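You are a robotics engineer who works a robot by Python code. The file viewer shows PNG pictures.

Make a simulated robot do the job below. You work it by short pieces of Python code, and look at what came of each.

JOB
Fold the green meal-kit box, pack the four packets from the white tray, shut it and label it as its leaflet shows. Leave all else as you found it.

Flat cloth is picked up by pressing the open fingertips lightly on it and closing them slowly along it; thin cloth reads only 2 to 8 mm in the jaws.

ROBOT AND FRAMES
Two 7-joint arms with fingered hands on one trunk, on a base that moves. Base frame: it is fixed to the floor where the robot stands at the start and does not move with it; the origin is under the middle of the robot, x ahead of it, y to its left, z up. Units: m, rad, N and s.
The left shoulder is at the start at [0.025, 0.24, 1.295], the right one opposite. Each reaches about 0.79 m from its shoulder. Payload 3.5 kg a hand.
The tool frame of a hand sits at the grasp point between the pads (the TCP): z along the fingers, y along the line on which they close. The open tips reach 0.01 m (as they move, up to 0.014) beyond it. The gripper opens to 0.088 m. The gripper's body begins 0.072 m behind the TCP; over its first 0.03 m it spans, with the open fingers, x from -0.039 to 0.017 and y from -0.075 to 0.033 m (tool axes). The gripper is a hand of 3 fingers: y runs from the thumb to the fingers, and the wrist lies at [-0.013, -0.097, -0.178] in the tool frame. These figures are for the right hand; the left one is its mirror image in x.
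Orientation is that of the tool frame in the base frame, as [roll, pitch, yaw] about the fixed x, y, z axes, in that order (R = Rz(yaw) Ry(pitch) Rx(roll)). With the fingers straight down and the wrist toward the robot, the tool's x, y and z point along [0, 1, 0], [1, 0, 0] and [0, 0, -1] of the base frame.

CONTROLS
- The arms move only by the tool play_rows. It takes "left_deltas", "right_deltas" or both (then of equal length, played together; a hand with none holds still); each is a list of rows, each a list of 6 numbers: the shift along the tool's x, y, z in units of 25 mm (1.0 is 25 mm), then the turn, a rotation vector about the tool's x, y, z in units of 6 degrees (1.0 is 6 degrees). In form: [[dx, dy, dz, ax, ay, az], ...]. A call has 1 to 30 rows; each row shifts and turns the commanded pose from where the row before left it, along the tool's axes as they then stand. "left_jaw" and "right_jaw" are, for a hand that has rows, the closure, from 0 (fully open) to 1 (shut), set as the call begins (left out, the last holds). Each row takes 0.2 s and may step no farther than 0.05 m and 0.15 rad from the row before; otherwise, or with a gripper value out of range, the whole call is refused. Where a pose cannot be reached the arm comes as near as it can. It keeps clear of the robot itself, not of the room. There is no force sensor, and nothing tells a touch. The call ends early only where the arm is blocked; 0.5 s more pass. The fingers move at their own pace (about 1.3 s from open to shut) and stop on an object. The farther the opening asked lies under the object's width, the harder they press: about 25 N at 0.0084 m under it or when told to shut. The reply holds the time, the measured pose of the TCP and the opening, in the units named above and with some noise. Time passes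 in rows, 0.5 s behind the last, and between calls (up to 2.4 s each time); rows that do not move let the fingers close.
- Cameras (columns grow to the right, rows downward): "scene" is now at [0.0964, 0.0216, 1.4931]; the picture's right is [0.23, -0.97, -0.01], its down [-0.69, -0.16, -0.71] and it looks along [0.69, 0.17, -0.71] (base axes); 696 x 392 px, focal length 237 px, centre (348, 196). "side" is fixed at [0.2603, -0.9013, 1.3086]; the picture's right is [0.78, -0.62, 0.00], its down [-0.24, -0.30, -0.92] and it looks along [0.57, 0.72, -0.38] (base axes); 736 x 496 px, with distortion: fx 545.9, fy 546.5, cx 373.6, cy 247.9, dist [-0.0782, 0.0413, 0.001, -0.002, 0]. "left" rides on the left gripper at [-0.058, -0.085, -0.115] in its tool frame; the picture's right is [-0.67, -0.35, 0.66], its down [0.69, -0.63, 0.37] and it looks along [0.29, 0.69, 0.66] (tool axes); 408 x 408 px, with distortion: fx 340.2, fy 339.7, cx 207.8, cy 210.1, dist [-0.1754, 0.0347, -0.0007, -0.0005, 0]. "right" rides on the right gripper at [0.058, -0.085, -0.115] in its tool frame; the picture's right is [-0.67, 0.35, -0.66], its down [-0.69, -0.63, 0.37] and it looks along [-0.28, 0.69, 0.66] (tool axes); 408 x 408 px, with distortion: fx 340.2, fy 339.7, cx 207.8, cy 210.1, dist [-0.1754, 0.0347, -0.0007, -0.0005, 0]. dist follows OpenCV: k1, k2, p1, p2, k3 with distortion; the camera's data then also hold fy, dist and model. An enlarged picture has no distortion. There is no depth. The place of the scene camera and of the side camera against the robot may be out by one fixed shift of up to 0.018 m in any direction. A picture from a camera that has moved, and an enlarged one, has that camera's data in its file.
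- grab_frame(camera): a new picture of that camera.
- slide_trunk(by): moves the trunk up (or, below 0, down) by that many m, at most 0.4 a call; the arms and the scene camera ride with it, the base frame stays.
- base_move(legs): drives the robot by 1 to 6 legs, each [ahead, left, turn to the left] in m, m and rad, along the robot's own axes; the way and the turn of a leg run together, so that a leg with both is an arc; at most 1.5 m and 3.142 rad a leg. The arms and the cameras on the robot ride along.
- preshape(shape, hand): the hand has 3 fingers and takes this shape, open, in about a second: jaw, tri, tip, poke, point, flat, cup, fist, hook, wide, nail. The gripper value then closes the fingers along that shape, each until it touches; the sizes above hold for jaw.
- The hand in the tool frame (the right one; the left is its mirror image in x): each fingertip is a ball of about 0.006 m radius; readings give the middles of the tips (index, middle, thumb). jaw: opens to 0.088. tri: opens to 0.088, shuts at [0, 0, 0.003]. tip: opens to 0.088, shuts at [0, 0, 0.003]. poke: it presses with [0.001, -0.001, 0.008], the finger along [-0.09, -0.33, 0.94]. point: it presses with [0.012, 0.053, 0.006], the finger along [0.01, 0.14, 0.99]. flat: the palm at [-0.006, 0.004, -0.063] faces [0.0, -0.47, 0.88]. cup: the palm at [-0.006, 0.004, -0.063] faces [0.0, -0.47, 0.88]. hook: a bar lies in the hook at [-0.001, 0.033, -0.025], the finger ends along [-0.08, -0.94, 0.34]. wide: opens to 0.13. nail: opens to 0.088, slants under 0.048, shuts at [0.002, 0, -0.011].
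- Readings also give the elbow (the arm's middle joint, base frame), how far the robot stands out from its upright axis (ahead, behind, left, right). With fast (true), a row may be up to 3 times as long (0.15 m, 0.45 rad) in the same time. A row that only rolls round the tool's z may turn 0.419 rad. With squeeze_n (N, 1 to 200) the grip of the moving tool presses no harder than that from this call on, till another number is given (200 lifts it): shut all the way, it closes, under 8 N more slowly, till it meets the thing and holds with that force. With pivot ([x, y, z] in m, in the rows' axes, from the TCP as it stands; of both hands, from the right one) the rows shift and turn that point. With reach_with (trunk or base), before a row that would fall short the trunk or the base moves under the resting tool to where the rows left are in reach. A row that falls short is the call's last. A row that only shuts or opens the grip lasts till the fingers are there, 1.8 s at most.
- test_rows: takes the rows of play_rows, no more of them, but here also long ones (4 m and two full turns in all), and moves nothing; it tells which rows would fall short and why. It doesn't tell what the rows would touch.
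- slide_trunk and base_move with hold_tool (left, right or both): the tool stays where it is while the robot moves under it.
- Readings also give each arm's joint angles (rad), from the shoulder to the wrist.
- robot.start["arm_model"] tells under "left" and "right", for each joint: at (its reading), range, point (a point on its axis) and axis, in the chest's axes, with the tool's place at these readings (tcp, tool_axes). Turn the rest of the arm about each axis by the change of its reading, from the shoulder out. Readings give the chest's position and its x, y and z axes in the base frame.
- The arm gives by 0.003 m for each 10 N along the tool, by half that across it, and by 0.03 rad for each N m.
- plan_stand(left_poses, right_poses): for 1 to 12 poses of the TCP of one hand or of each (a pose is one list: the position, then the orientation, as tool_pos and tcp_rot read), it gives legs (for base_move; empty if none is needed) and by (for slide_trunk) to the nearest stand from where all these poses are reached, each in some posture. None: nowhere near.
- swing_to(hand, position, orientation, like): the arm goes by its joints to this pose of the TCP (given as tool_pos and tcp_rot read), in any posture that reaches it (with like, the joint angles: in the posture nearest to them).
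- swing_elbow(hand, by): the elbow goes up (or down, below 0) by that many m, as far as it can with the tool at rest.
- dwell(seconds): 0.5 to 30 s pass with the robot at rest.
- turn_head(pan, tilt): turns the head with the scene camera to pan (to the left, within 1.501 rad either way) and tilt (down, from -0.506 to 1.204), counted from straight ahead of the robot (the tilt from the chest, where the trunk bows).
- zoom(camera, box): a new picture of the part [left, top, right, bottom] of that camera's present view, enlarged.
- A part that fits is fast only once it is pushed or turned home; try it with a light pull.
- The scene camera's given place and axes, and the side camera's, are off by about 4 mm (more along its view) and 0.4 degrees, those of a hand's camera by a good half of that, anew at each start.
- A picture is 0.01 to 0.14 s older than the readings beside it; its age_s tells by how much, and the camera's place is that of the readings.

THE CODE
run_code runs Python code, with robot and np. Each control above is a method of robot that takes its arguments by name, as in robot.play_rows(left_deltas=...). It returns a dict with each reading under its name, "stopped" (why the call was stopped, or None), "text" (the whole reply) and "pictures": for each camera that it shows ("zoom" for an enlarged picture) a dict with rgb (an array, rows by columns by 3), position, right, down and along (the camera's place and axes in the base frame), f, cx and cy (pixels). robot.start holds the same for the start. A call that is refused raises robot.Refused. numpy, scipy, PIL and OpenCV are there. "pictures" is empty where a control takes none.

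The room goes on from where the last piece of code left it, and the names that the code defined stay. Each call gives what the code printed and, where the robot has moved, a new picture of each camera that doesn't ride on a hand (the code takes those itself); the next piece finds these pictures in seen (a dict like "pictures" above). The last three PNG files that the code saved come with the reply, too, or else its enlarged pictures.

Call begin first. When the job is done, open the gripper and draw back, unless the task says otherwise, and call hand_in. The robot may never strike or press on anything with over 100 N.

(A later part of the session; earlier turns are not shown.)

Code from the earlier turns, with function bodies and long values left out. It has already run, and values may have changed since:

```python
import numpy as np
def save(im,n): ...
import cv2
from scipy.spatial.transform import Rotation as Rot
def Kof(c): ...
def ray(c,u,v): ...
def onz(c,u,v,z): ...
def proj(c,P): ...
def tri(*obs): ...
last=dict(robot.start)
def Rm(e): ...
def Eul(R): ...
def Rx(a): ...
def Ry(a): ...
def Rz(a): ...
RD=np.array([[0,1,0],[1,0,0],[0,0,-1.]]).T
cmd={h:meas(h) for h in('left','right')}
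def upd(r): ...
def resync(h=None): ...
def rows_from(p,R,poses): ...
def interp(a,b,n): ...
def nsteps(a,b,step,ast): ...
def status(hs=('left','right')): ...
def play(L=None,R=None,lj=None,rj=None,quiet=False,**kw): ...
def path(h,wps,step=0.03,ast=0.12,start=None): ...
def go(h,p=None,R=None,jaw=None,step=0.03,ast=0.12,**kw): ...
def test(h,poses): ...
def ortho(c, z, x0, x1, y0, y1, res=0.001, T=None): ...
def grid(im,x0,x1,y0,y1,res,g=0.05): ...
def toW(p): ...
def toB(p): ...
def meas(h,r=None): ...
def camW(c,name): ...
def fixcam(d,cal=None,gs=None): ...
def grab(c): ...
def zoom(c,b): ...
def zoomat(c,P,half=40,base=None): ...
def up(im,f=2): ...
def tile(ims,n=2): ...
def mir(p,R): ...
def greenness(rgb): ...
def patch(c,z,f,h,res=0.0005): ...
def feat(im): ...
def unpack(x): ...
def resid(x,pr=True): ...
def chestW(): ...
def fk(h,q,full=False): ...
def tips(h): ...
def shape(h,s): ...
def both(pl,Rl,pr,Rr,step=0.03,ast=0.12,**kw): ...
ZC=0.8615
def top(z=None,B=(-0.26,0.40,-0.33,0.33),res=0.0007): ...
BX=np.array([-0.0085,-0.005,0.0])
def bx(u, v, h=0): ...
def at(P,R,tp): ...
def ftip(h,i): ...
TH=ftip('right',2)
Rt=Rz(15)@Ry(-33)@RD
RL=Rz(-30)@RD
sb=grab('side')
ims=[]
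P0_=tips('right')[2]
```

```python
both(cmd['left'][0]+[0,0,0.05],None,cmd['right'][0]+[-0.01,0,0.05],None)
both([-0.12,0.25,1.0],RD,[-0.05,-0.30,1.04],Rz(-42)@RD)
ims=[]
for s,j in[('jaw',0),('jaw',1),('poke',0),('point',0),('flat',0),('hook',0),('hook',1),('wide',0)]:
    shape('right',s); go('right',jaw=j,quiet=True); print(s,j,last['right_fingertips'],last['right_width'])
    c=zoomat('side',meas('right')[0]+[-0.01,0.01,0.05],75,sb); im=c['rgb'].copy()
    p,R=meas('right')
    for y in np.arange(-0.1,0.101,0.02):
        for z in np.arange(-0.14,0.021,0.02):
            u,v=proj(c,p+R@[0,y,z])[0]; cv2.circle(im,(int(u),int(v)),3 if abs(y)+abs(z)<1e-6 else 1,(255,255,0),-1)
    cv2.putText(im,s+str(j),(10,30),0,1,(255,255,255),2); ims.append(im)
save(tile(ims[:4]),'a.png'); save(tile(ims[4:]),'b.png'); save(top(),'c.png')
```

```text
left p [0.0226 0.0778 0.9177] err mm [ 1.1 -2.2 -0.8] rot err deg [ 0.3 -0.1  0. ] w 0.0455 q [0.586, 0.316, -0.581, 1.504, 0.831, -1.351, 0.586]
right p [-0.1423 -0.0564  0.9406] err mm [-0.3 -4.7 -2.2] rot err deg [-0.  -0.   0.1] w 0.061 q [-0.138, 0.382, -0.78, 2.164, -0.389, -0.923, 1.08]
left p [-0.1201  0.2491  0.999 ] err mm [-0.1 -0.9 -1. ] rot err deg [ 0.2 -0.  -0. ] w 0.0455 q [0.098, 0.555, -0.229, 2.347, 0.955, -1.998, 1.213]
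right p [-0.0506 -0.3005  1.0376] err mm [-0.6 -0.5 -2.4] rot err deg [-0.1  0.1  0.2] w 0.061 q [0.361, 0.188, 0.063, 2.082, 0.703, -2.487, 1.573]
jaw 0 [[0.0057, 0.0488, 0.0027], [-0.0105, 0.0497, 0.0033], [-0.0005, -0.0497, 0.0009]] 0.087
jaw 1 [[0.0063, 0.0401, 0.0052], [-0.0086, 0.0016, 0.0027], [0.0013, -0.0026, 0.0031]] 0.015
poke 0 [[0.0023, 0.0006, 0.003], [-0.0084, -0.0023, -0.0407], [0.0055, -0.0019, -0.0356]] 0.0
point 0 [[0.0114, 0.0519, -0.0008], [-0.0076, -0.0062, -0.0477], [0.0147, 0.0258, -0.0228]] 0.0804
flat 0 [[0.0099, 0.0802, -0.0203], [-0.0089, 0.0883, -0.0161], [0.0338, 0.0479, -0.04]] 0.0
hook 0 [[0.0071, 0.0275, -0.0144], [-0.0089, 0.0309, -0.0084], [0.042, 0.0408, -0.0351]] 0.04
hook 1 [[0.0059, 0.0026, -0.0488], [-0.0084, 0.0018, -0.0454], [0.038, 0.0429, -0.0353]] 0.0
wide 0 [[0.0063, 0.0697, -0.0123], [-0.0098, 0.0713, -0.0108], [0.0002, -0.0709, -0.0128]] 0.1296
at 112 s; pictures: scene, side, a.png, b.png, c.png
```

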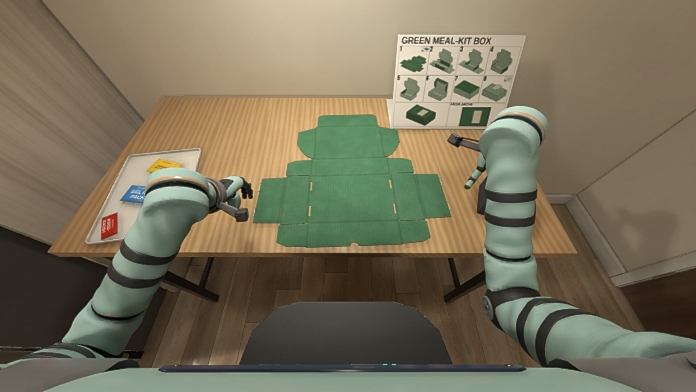

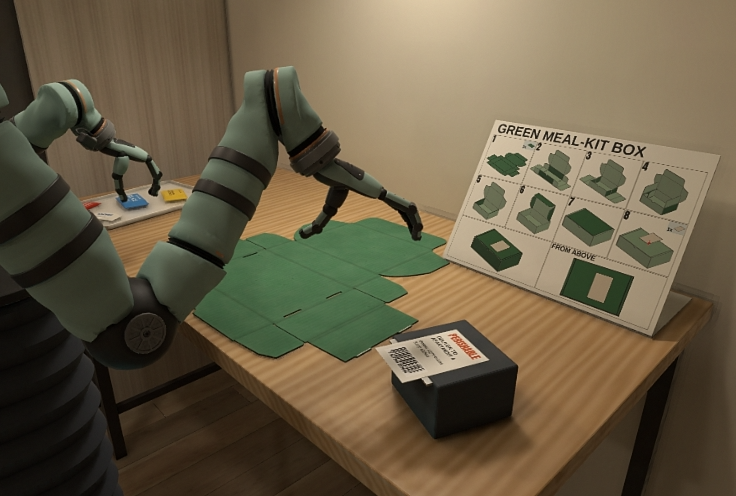

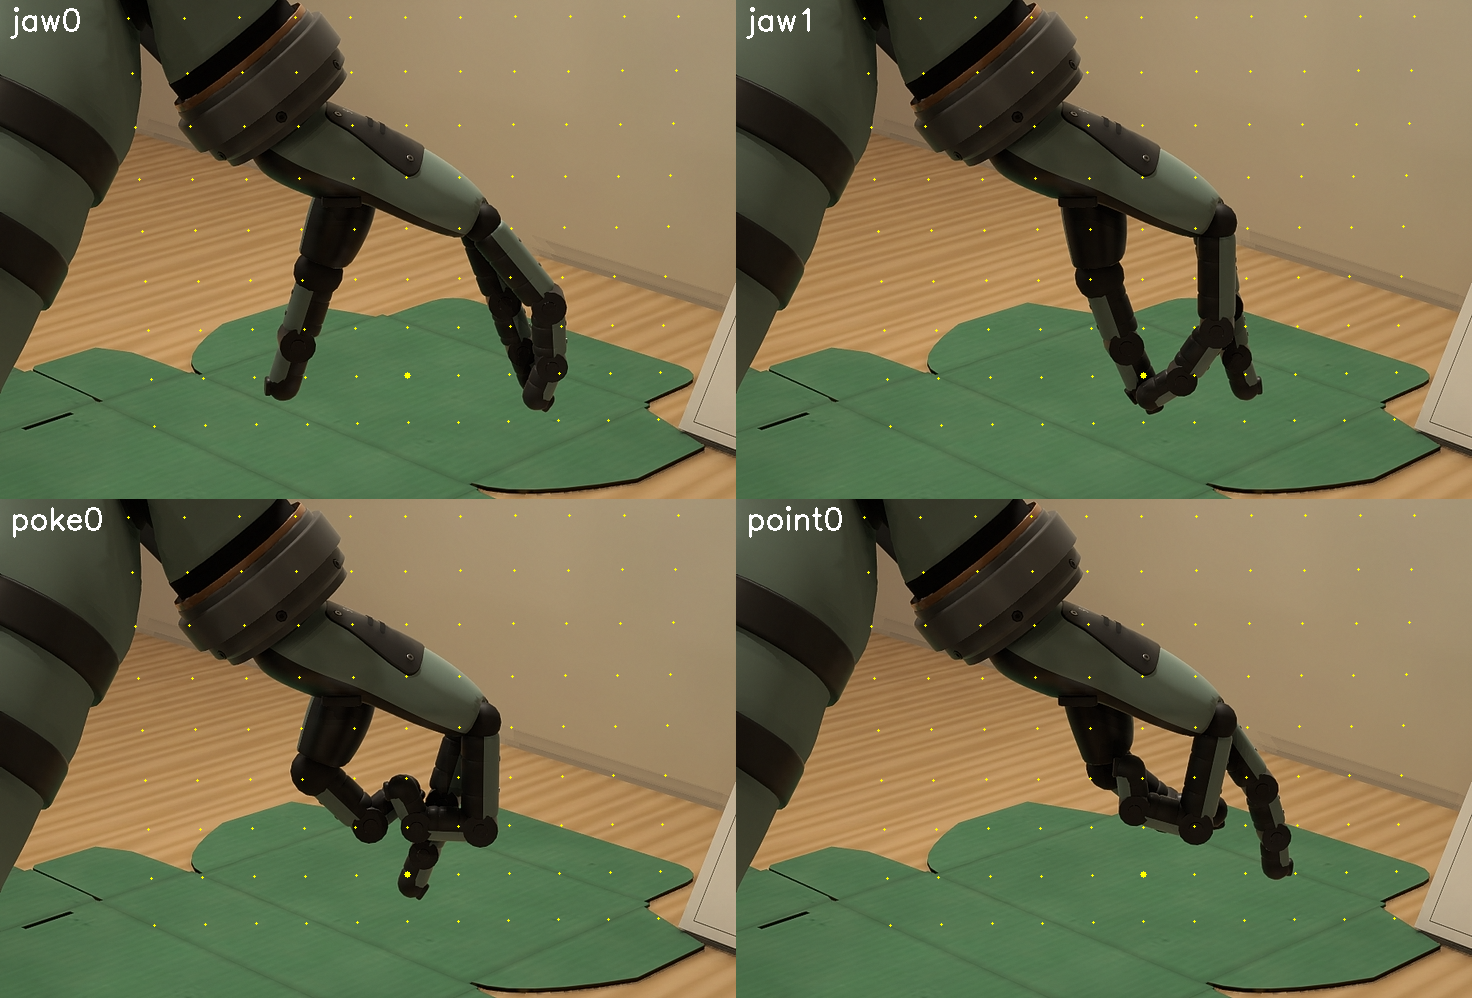

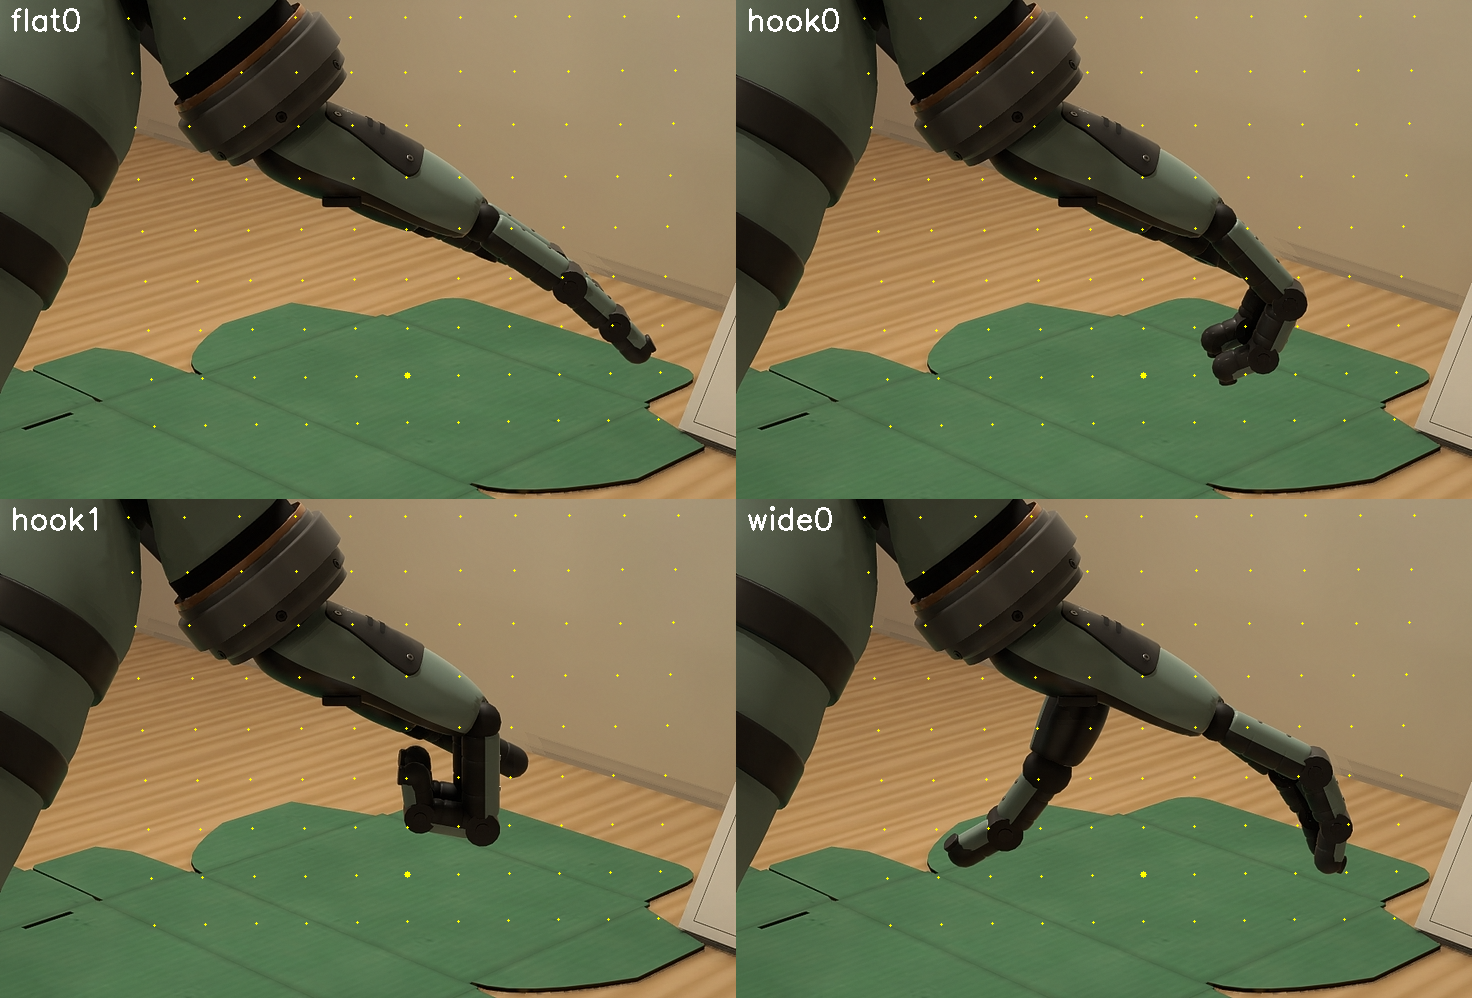

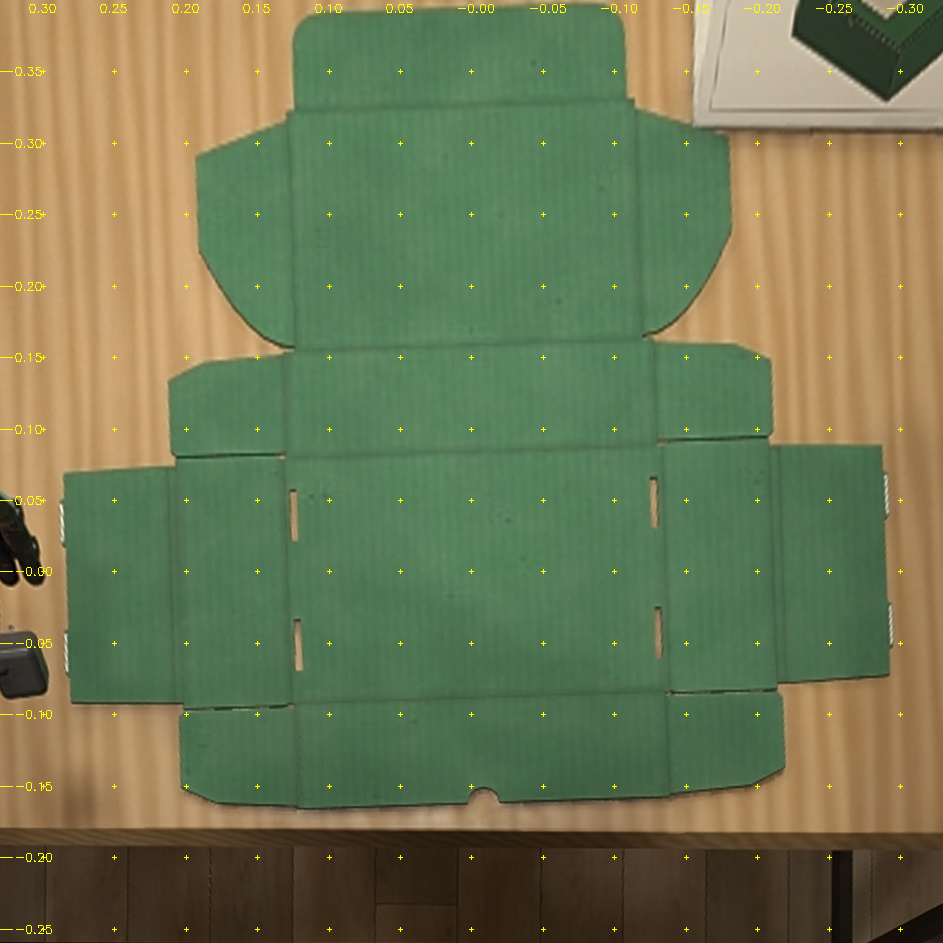

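```python
c1=zoomat('side',[-0.155,-0.13,0.86],30,sb)
shape('left','wide'); go('left',jaw=0,quiet=True)
BX=np.array([-0.0005,-0.003,1.9])
both(bx(0.0,0.10,0.04),RD,bx(0.0,-0.10,0.04),RD)
both(bx(0.0,0.10,0.0),RD,bx(0.0,-0.10,0.0),RD,step=0.012)
print(tips('left'),tips('right'))
both(bx(0.0,0.10,-0.008),RD,bx(0.0,-0.10,-0.008),RD,step=0.004)
print(tips('left'),tips('right'))
BX0=BX.copy()
BX=np.array([-0.02,-0.003,1.0])
both(bx(0.0,0.10,-0.008),RD,bx(0.0,-0.10,-0.008),RD,step=0.004)
print(tips('left'),tips('right'))
save(c1['rgb'],'a.png'); save(top(),'b.png')
```

```text
left p [-0.0047  0.0967  0.8992] err mm [-0.9 -0.2 -2.3] rot err deg [ 0.3 -0.  -0. ] w 0.1296 q [0.459, 0.229, -0.595, 1.616, 0.482, -1.599, 1.22]
right p [ 0.0021 -0.105   0.898 ] err mm [-0.7 -2.1 -3.5] rot err deg [ 0.1 -0.1  0. ] w 0.1296 q [0.452, 0.321, -0.581, 1.639, 0.539, -1.546, 1.19]
left p [-0.0038  0.0979  0.86  ] err mm [ 0.   0.9 -1.5] rot err deg [ 0.4 -0.  -0.1] w 0.1296 q [0.454, 0.243, -0.658, 1.51, 0.412, -1.445, 1.225]
right p [ 0.004  -0.1033  0.8596] err mm [ 1.1 -0.4 -1.9] rot err deg [ 0.1 -0.1  0. ] w 0.1296 q [0.452, 0.326, -0.644, 1.522, 0.464, -1.391, 1.189]
[[ 0.0667  0.0931  0.8734]
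 [ 0.0666  0.1063  0.8708]
 [-0.0748  0.0982  0.8738]] [[ 0.0736 -0.097   0.8721]
 [ 0.0752 -0.1131  0.8706]
 [-0.067  -0.1032  0.8722]]
left p [-0.0047  0.0975  0.8561] err mm [-0.9  0.5  2.6] rot err deg [ 0.3 -0.5  0.2] w 0.1302 q [0.456, 0.241, -0.667, 1.485, 0.391, -1.412, 1.227]
right p [ 0.0029 -0.1034  0.8555] err mm [ 0.1 -0.5  2. ] rot err deg [-0.  -0.6 -0. ] w 0.1298 q [0.452, 0.323, -0.651, 1.501, 0.447, -1.363, 1.189]
[[ 0.0657  0.093   0.8701]
 [ 0.0669  0.1072  0.8685]
 [-0.0759  0.0975  0.8693]] [[ 0.0725 -0.0971  0.8685]
 [ 0.0744 -0.1133  0.8688]
 [-0.0681 -0.1032  0.8675]]
left p [-0.0204  0.0945  0.8555] err mm [ 1.3 -2.5  2. ] rot err deg [ 0.5 -0.5 -0. ] w 0.1301 q [0.408, 0.244, -0.67, 1.553, 0.377, -1.447, 1.239]
right p [-0.0157 -0.1028  0.8549] err mm [2.6 0.1 1.4] rot err deg [-0.1 -0.7  0. ] w 0.1298 q [0.394, 0.33, -0.651, 1.588, 0.428, -1.403, 1.208]
[[ 0.0505  0.0894  0.8687]
 [ 0.0517  0.1034  0.8689]
 [-0.0915  0.0947  0.8686]] [[ 0.0555 -0.0979  0.8678]
 [ 0.0565 -0.1121  0.8674]
 [-0.0867 -0.1027  0.8669]]
at 119 s; pictures: scene, side, a.png, b.png
```

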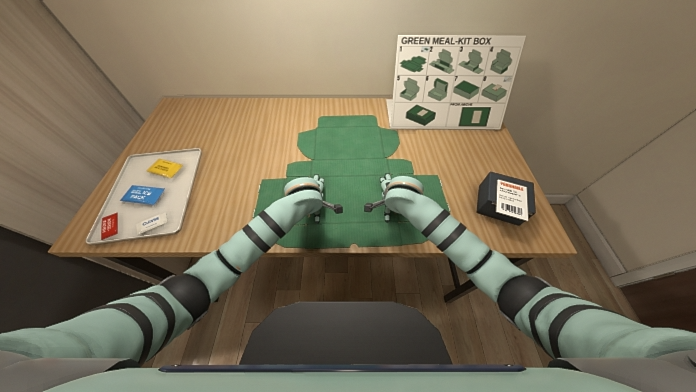

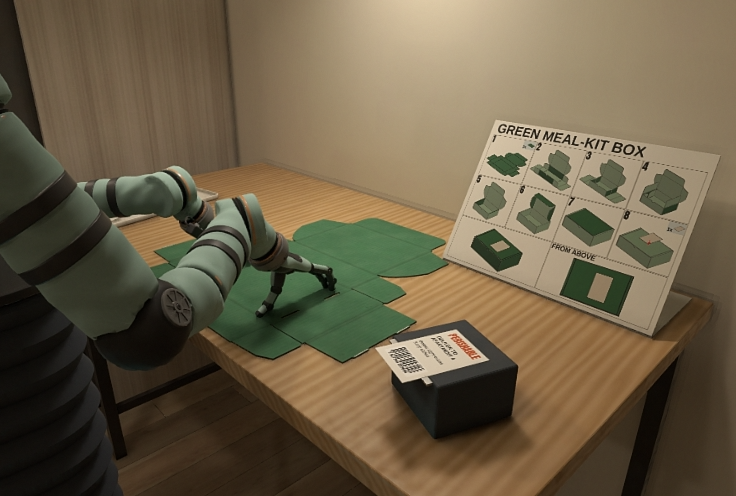

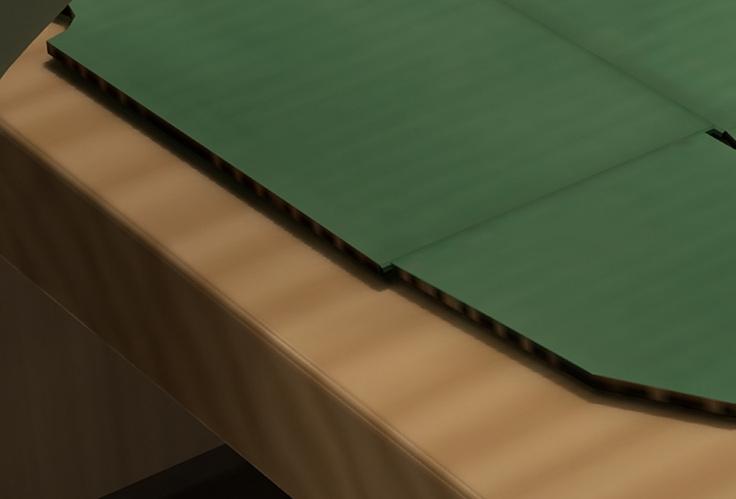

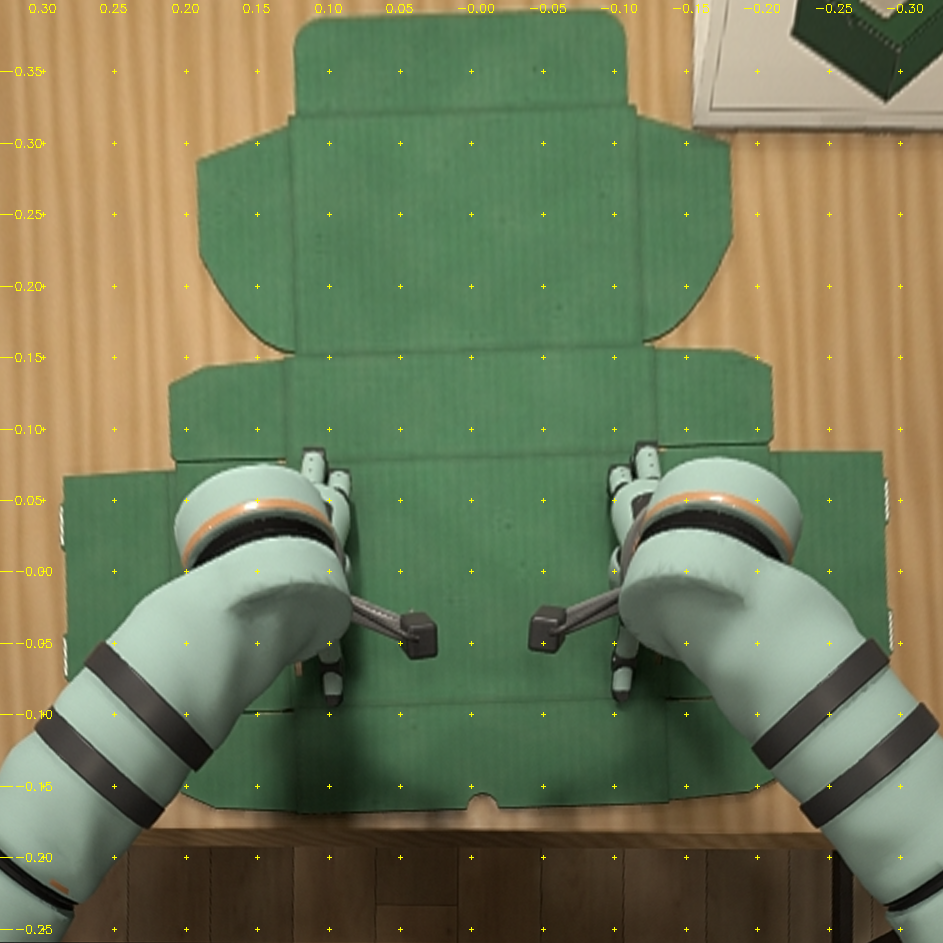

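```python
both(cmd['left'][0]+[0,0,0.06],None,cmd['right'][0]+[0,0,0.06],None)
shape('left','poke'); shape('right','poke')
BX=np.array([-0.004,-0.003,1.7])
PL=ftip('left',0);PR=ftip('right',0); print(PL,PR)
def two(Pl,Rl,tl,Pr,Rr,tr,**kw):
    a=at(Pl,Rl,tl);b=at(Pr,Rr,tr); return both(*a,*b,**kw)
Rp=Ry(-15)@RD
two(bx(0.10,0.25,0.04),Rp,PL,bx(0.10,-0.25,0.04),Rp,PR)
two(bx(0.10,0.25,0.012),Rp,PL,bx(0.10,-0.25,0.012),Rp,PR,step=0.01)
two(bx(0.10,0.25,0.002),Rp,PL,bx(0.10,-0.25,0.002),Rp,PR,step=0.004)
print(tips('left')[0],tips('right')[0])
BX=np.array([-0.055,-0.003,0])
two(bx(0.088,0.25,0.002),Rp,PL,bx(0.088,-0.25,0.002),Rp,PR,step=0.005)
print(tips('left')[0],tips('right')[0])
two(bx(0.095,0.25,0.05),Rp,PL,bx(0.095,-0.25,0.05),Rp,PR,step=0.015)
save(top(),'b.png')
```

```text
left p [-0.0204  0.0954  0.9139] err mm [ 1.3 -1.6  0.4] rot err deg [ 0.2 -0.  -0.1] w 0.1295 q [0.426, 0.229, -0.592, 1.712, 0.503, -1.682, 1.246]
right p [-0.0159 -0.1013  0.9118] err mm [ 2.3  1.7 -1.7] rot err deg [-0.  -0.1 -0.1] w 0.1295 q [0.415, 0.323, -0.578, 1.738, 0.555, -1.634, 1.229]
[-0.0024 -0.0017  0.0017] [0.0009 0.008  0.0031]
left p [0.0916 0.2536 0.9044] err mm [1.9 1.3 0.8] rot err deg [-0.1  0.  -0.1] w 0.0 q [0.49, 0.564, -0.545, 1.426, 0.412, -0.939, 0.979]
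right p [ 0.0975 -0.2493  0.8998] err mm [ 2.7  1.5 -2.6] rot err deg [-0.1 -0.1  0.1] w 0.0 q [0.499, 0.597, -0.536, 1.379, 0.445, -0.874, 0.925]
left p [0.0904 0.2519 0.8755] err mm [ 0.6 -0.4 -0.1] rot err deg [-0.1  0.  -0.1] w 0.0 q [0.485, 0.527, -0.56, 1.332, 0.34, -0.841, 0.97]
right p [ 0.097  -0.2514  0.8746] err mm [ 2.2 -0.6  0.2] rot err deg [-0.1  0.   0.1] w 0.0 q [0.492, 0.564, -0.55, 1.293, 0.384, -0.784, 0.911]
left p [0.0902 0.2517 0.8675] err mm [ 0.5 -0.6  1.9] rot err deg [-0.2 -0.2 -0.2] w 0.0 q [0.487, 0.515, -0.565, 1.297, 0.318, -0.805, 0.965]
right p [ 0.0964 -0.2512  0.8678] err mm [ 1.6 -0.4  3.4] rot err deg [ 0.1 -0.3  0.1] w 0.0 q [0.492, 0.552, -0.553, 1.26, 0.363, -0.745, 0.904]
[0.0892 0.2498 0.8659] [ 0.098  -0.2494  0.8644]
left p [0.0363 0.2495 0.8668] err mm [2.1 0.1 1.2] rot err deg [-0.2 -0.  -0.2] w 0.0 q [0.321, 0.559, -0.543, 1.553, 0.271, -0.918, 1.044]
right p [ 0.0269 -0.2531  0.8676] err mm [2.4 0.8 3.2] rot err deg [ 0.2 -0.6  0.1] w 0.0 q [0.272, 0.616, -0.504, 1.578, 0.3, -0.86, 0.995]
[0.037  0.2474 0.8648] [ 0.0294 -0.2525  0.866 ]
left p [0.0424 0.2479 0.9126] err mm [ 1.2 -1.5 -1. ] rot err deg [-0.  -0.  -0.2] w 0.0 q [0.349, 0.592, -0.499, 1.669, 0.4, -1.072, 1.033]
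right p [ 0.0305 -0.2564  0.9111] err mm [-1.  -2.5 -1.3] rot err deg [ 0. -0.  0.] w 0.0 q [0.297, 0.665, -0.468, 1.693, 0.433, -1.009, 0.995]
at 132 s; pictures: scene, side, b.png
```

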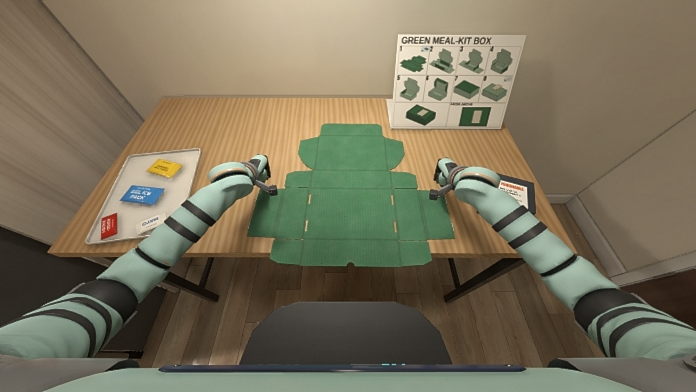

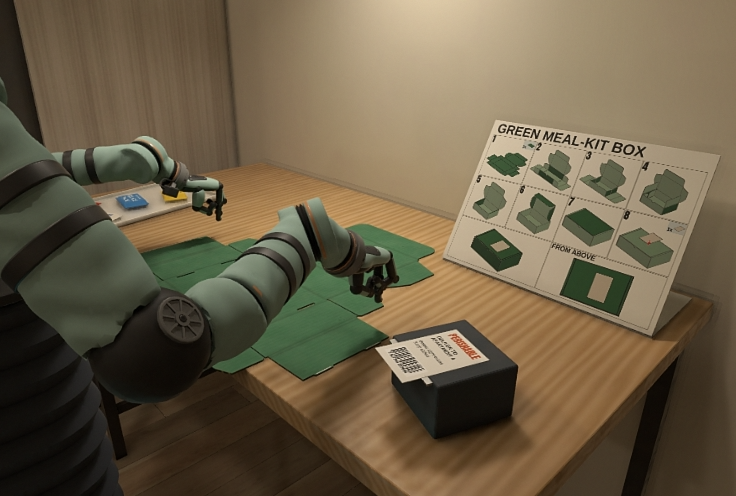

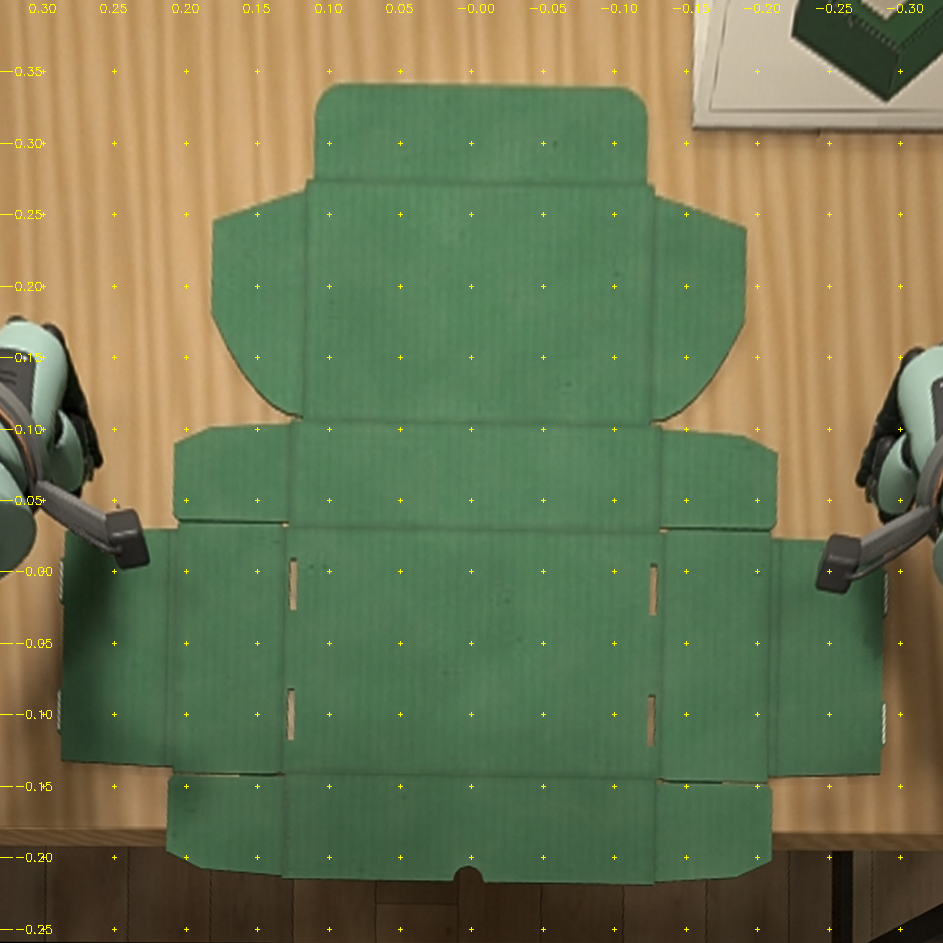

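```python
BX=np.array([-0.056,-0.0005,-0.9])
DU=0.0865
def hinge(p,ax,deg):
    Q=Rot.from_rotvec(np.array(ax,float)*np.radians(deg)).as_matrix(); p=np.array([p[0],p[1],-0.0015])
    T=np.eye(4);T[:3,:3]=Q;T[:3,3]=p-Q@p; return T
ANG=dict(F=0,B=0,L=0,T=0,FeL=0,FeR=0,BeL=0,BeR=0,SL=0,SR=0,PL=0,PR=0,IL=0,IR=0,DL=0,DR=0)
def frames(A=None):
    A={**ANG,**(A or {})}
    T0=np.eye(4);T0[:3,:3]=Rz(BX[2]);T0[:3,3]=[BX[0],BX[1],ZC]
    T={'0':T0}
    T['F']=T0@hinge((-DU,0),(0,1,0),A['F']); T['B']=T0@hinge((DU,0),(0,-1,0),A['B'])
    T['L']=T['B']@hinge((0.161,0),(0,-1,0),A['L']); T['T']=T['L']@hinge((0.329,0),(0,-1,0),A['T'])
    for s,n in((1,'L'),(-1,'R')):
        T['Fe'+n]=T['F']@hinge((0,s*0.130),(s,0,0),A['Fe'+n]); T['Be'+n]=T['B']@hinge((0,s*0.130),(s,0,0),A['Be'+n])
        T['S'+n]=T0@hinge((0,s*0.1325),(s,0,0),A['S'+n]); T['P'+n]=T['S'+n]@hinge((0,s*0.207),(s,0,0),A['P'+n]); T['I'+n]=T['P'+n]@hinge((0,s*0.213),(s,0,0),A['I'+n])
        T['D'+n]=T['L']@hinge((0,s*0.1212),(s,0,0),A['D'+n])
    return T
POLY={'0':[(-DU,-.1325),(-DU,.1325),(DU,.1325),(DU,-.1325)],'F':[(-DU,-.13),(-.161,-.13),(-.161,-.011),(-.15,0),(-.161,.011),(-.161,.13),(-DU,.13)],'B':[(DU,-.13),(.161,-.13),(.161,.13),(DU,.13)],
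'L':[(.161,-.1212),(.329,-.1212),(.329,.1212),(.161,.1212)],'T':[(.329,-.116),(.385,-.116),(.397,-.10),(.397,.10),(.385,.116),(.329,.116)]}
for s,n in((1,'L'),(-1,'R')):
    m=lambda L:[(u,s*v) for u,v in L]
    POLY['Fe'+n]=m([(-.089,.13),(-.089,.208),(-.092,.211),(-.143,.211),(-.155,.186),(-.159,.13)])
    POLY['Be'+n]=m([(.089,.13),(.089,.208),(.092,.211),(.143,.211),(.155,.186),(.159,.13)])
    POLY['S'+n]=m([(-.088,.1325),(-.088,.207),(.088,.207),(.088,.1325)])
    POLY['P'+n]=m([(-.083,.207),(-.083,.213),(.083,.213),(.083,.207)])
    POLY['I'+n]=m([(-.083,.213),(-.081,.2865),(.081,.2865),(.083,.213)])
    POLY['D'+n]=m([(.163,.1212),(.168,.14),(.19,.163),(.233,.186),(.299,.186),(.321,.1212)])
def pp(n,u,v,h=0,A=None):
    return (frames(A)[n]@np.array([u,v,h,1]))[:3]
def draw(c,A=None,only=None,h=-0.0015):
    im=np.ascontiguousarray(c['rgb']).astype(np.uint8).copy(); T=frames(A)
    for n,pl in POLY.items():
        if only and n not in only: continue
        P=np.array([(T[n]@[u,v,h,1])[:3] for u,v in pl+pl[:1]])
        P=np.vstack([np.linspace(P[i],P[i+1],6) for i in range(len(P)-1)])
        q=(P-c['position'])@np.array([c['right'],c['down'],c['along']]).T
        ok=(q[:,2]>0.02)&(np.hypot(q[:,0],q[:,1])<1.7*q[:,2]); uv=proj(c,P)
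        for i in range(len(P)-1):
            if ok[i] and ok[i+1]: cv2.line(im,tuple((uv[i]*16).astype(int).tolist()),tuple((uv[i+1]*16).astype(int).tolist()),(255,255,0),1,cv2.LINE_AA,4)
    return im
def look(P=None,hs=85,hc=60,ov=True,extra=(),name='a.png'):
    P=bx(0,0,0.05) if P is None else P
    a=zoomat('side',P,hs,sb); b=zoomat('scene',P,hc)
    ims=[a['rgb'],b['rgb']]+([draw(a),draw(b)] if ov else [])
    for e in extra:
        g=grab(e); ims.append(up(g['rgb'],1.22))
    save(tile(ims),name); return a,b
both([-0.03,0.2,0.96],Rz(-30)@RD,[-0.15,-0.22,0.97],Rz(15)@Ry(-20)@RD)
shape('left','wide'); shape('right','nail'); go('right',jaw=0.3,quiet=True); TH=ftip('right',2); print(last['right_fingertips'])
RL=Rz(-45)@RD
go('left',bx(0.035,0.06,0.03),RL,jaw=0)
go('left',bx(0.035,0.06,-0.002),step=0.012); go('left',bx(0.035,0.06,-0.0095),step=0.004); print(tips('left'))
Rt=Rz(20)@Ry(-33)@RD
def fw(th,r,v,off=0.008): return pp('F',-DU-r,v,-0.0015-off,{'F':th})
go('right',*at(bx(-0.18,-0.04,0.03),Rt,TH))
go('right',*at(bx(-0.178,-0.04,-0.014),Rt,TH),step=0.012)
go('right',*at(bx(-0.155,-0.04,-0.013),Rt,TH),step=0.008)
play(R=[at(fw(t,0.068-t*0.0002,-0.04),Rt,TH) for t in range(0,31,5)])
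ANG['F']=30; look(bx(-0.1,-0.03,0.03),hs=70)
```

```text
left p [-0.0306  0.198   0.9612] err mm [-0.6 -2.   1.2] rot err deg [ 0.3 -0.3 -0.2] w 0.0 q [0.497, 0.834, -0.642, 1.894, 1.105, -1.269, 0.682]
right p [-0.1481 -0.2187  0.9676] err mm [ 1.9  1.3 -2.4] rot err deg [-0.2  0.2 -0.1] w 0.0 q [-0.197, 0.906, -0.405, 2.386, 0.346, -0.976, 0.991]
[[0.0005, 0.0277, -0.0032], [-0.0069, -0.004, -0.0412], [0.0004, -0.0286, -0.0007]]
left p [-0.0199  0.0588  0.8911] err mm [ 0.2 -0.2 -0.4] rot err deg [ 0.1 -0.4  0.1] w 0.1295 q [0.642, 0.473, -0.853, 1.548, 0.984, -1.122, 0.449]
left p [-0.0191  0.0585  0.8578] err mm [ 1.  -0.5 -1.7] rot err deg [ 0.2 -0.3 -0.1] w 0.1295 q [0.618, 0.438, -0.874, 1.447, 0.941, -1.016, 0.372]
left p [-0.0192  0.0597  0.8543] err mm [0.9 0.8 2.3] rot err deg [-0.3 -0.8  0. ] w 0.1296 q [0.613, 0.435, -0.874, 1.438, 0.927, -0.991, 0.361]
[[ 0.0276  0.0062  0.867 ]
 [ 0.0389  0.015   0.8679]
 [-0.0692  0.1099  0.8672]]
right p [-0.2119 -0.032   0.9033] err mm [ 1.6 -2.3 -3.2] rot err deg [-0.3 -0.  -0.2] w 0.0621 q [-0.391, 0.321, -0.806, 2.128, -0.656, -0.634, 0.979]
right p [-0.2109 -0.0305  0.8596] err mm [ 0.7 -0.8 -2.9] rot err deg [-0.3 -0.  -0.2] w 0.0621 q [-0.419, 0.251, -0.747, 1.953, -0.86, -0.45, 1.066]
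right p [-0.1864 -0.0319  0.8624] err mm [ 2.2 -1.8 -1.1] rot err deg [-0.3 -0.  -0.2] w 0.0621 q [-0.344, 0.257, -0.74, 1.93, -0.763, -0.487, 1.037]
right p [-0.1778 -0.0311  0.8966] err mm [ 0.  -0.8 -2.5] rot err deg [-0.2 -0.  -0.1] w 0.0618 q [-0.283, 0.305, -0.777, 2.049, -0.574, -0.648, 0.977]
at 150 s; pictures: scene, side, a.png
```

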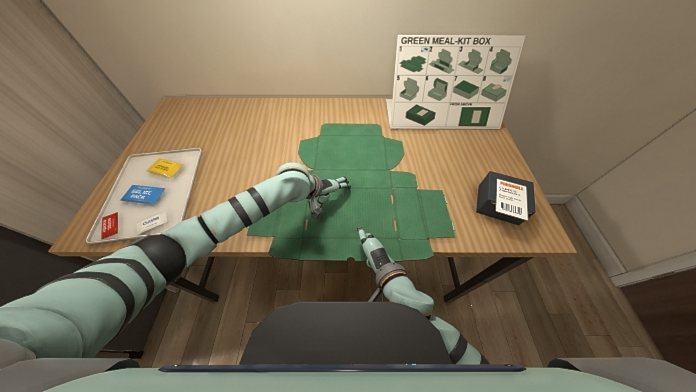

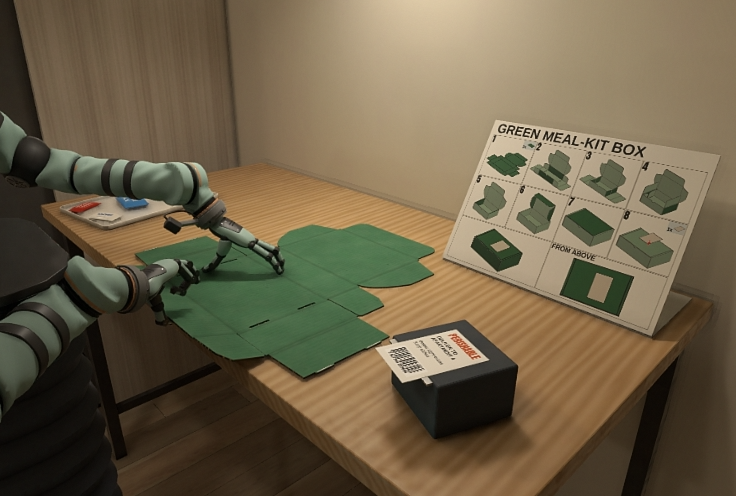

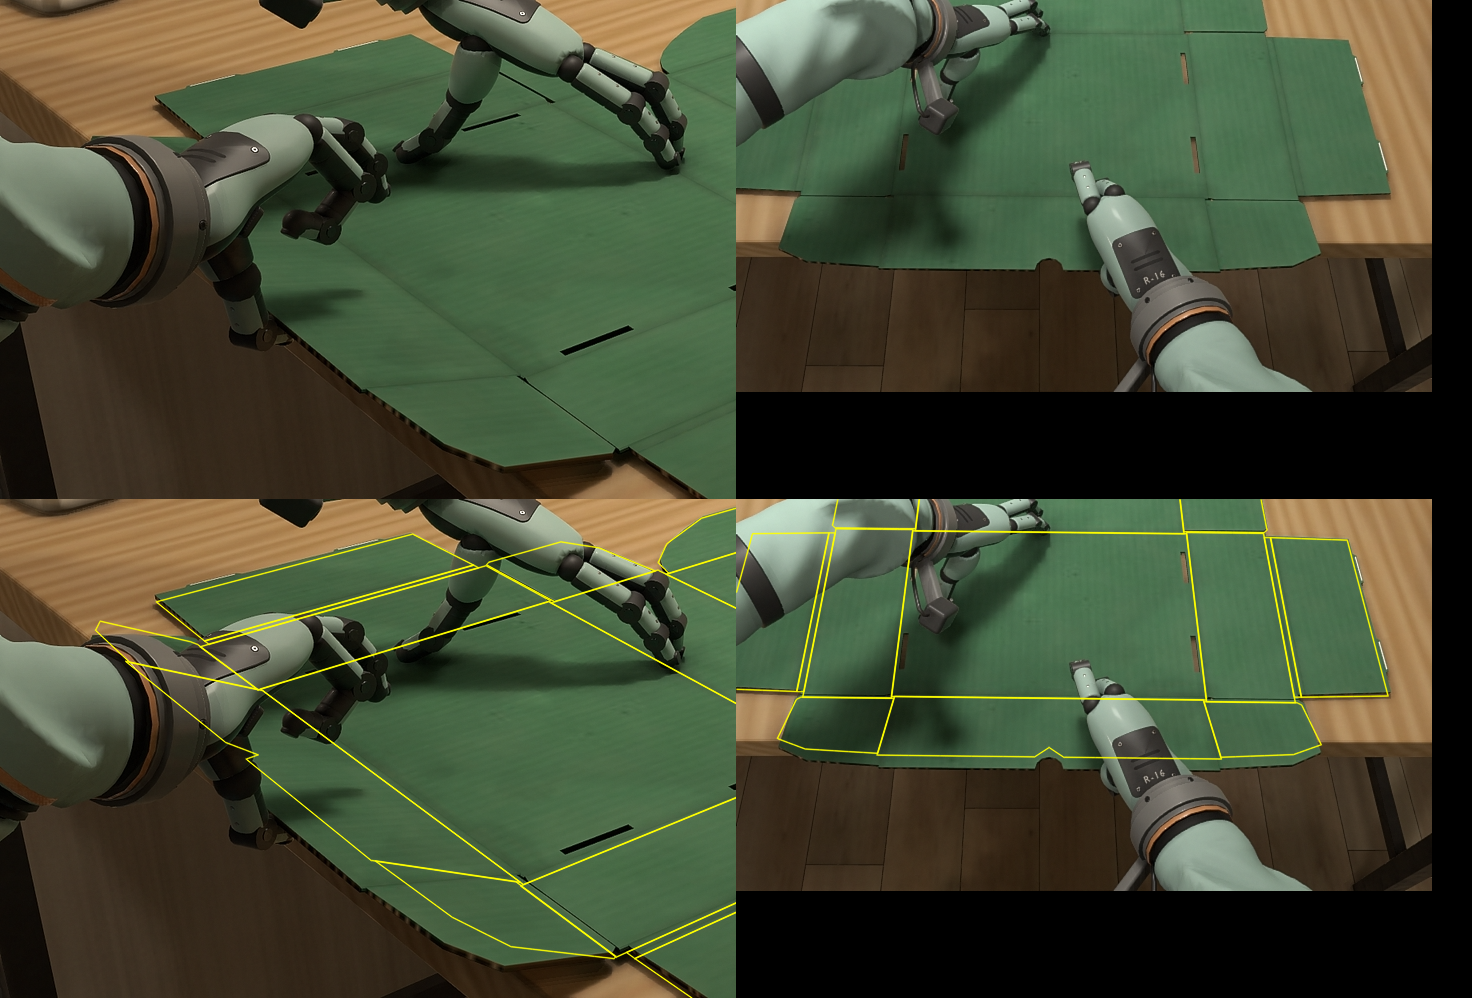

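```python
TH=ftip('right',2); print(TH)
play(R=[at(fw(t,0.062,-0.04),Rt,TH) for t in range(25,106,5)])
print(tips('right')[2])
ANG['F']=105; look(bx(-0.1,-0.03,0.03),hs=70,name='a.png')
play(R=[at(fw(t,0.062,-0.04),Rt,TH) for t in range(100,49,-10)])
ANG['F']=80; a,b=look(bx(-0.1,-0.03,0.03),hs=70,name='b.png')
```

```text
[-0.0003 -0.0379 -0.0042]
right p [-0.1028 -0.0293  0.9383] err mm [ 0.1 -2.  -0.8] rot err deg [-0.2  0.1 -0.1] w 0.0619 q [-0.028, 0.3, -0.721, 2.039, -0.234, -0.843, 0.897]
[-0.134  -0.0408  0.9207]
right p [-0.1562 -0.027   0.9173] err mm [ 1.  -0.5 -2.2] rot err deg [-0.3 -0.  -0.3] w 0.0619 q [-0.208, 0.298, -0.766, 2.079, -0.436, -0.737, 0.92]
at 155 s; pictures: scene, side, a.png, b.png
```

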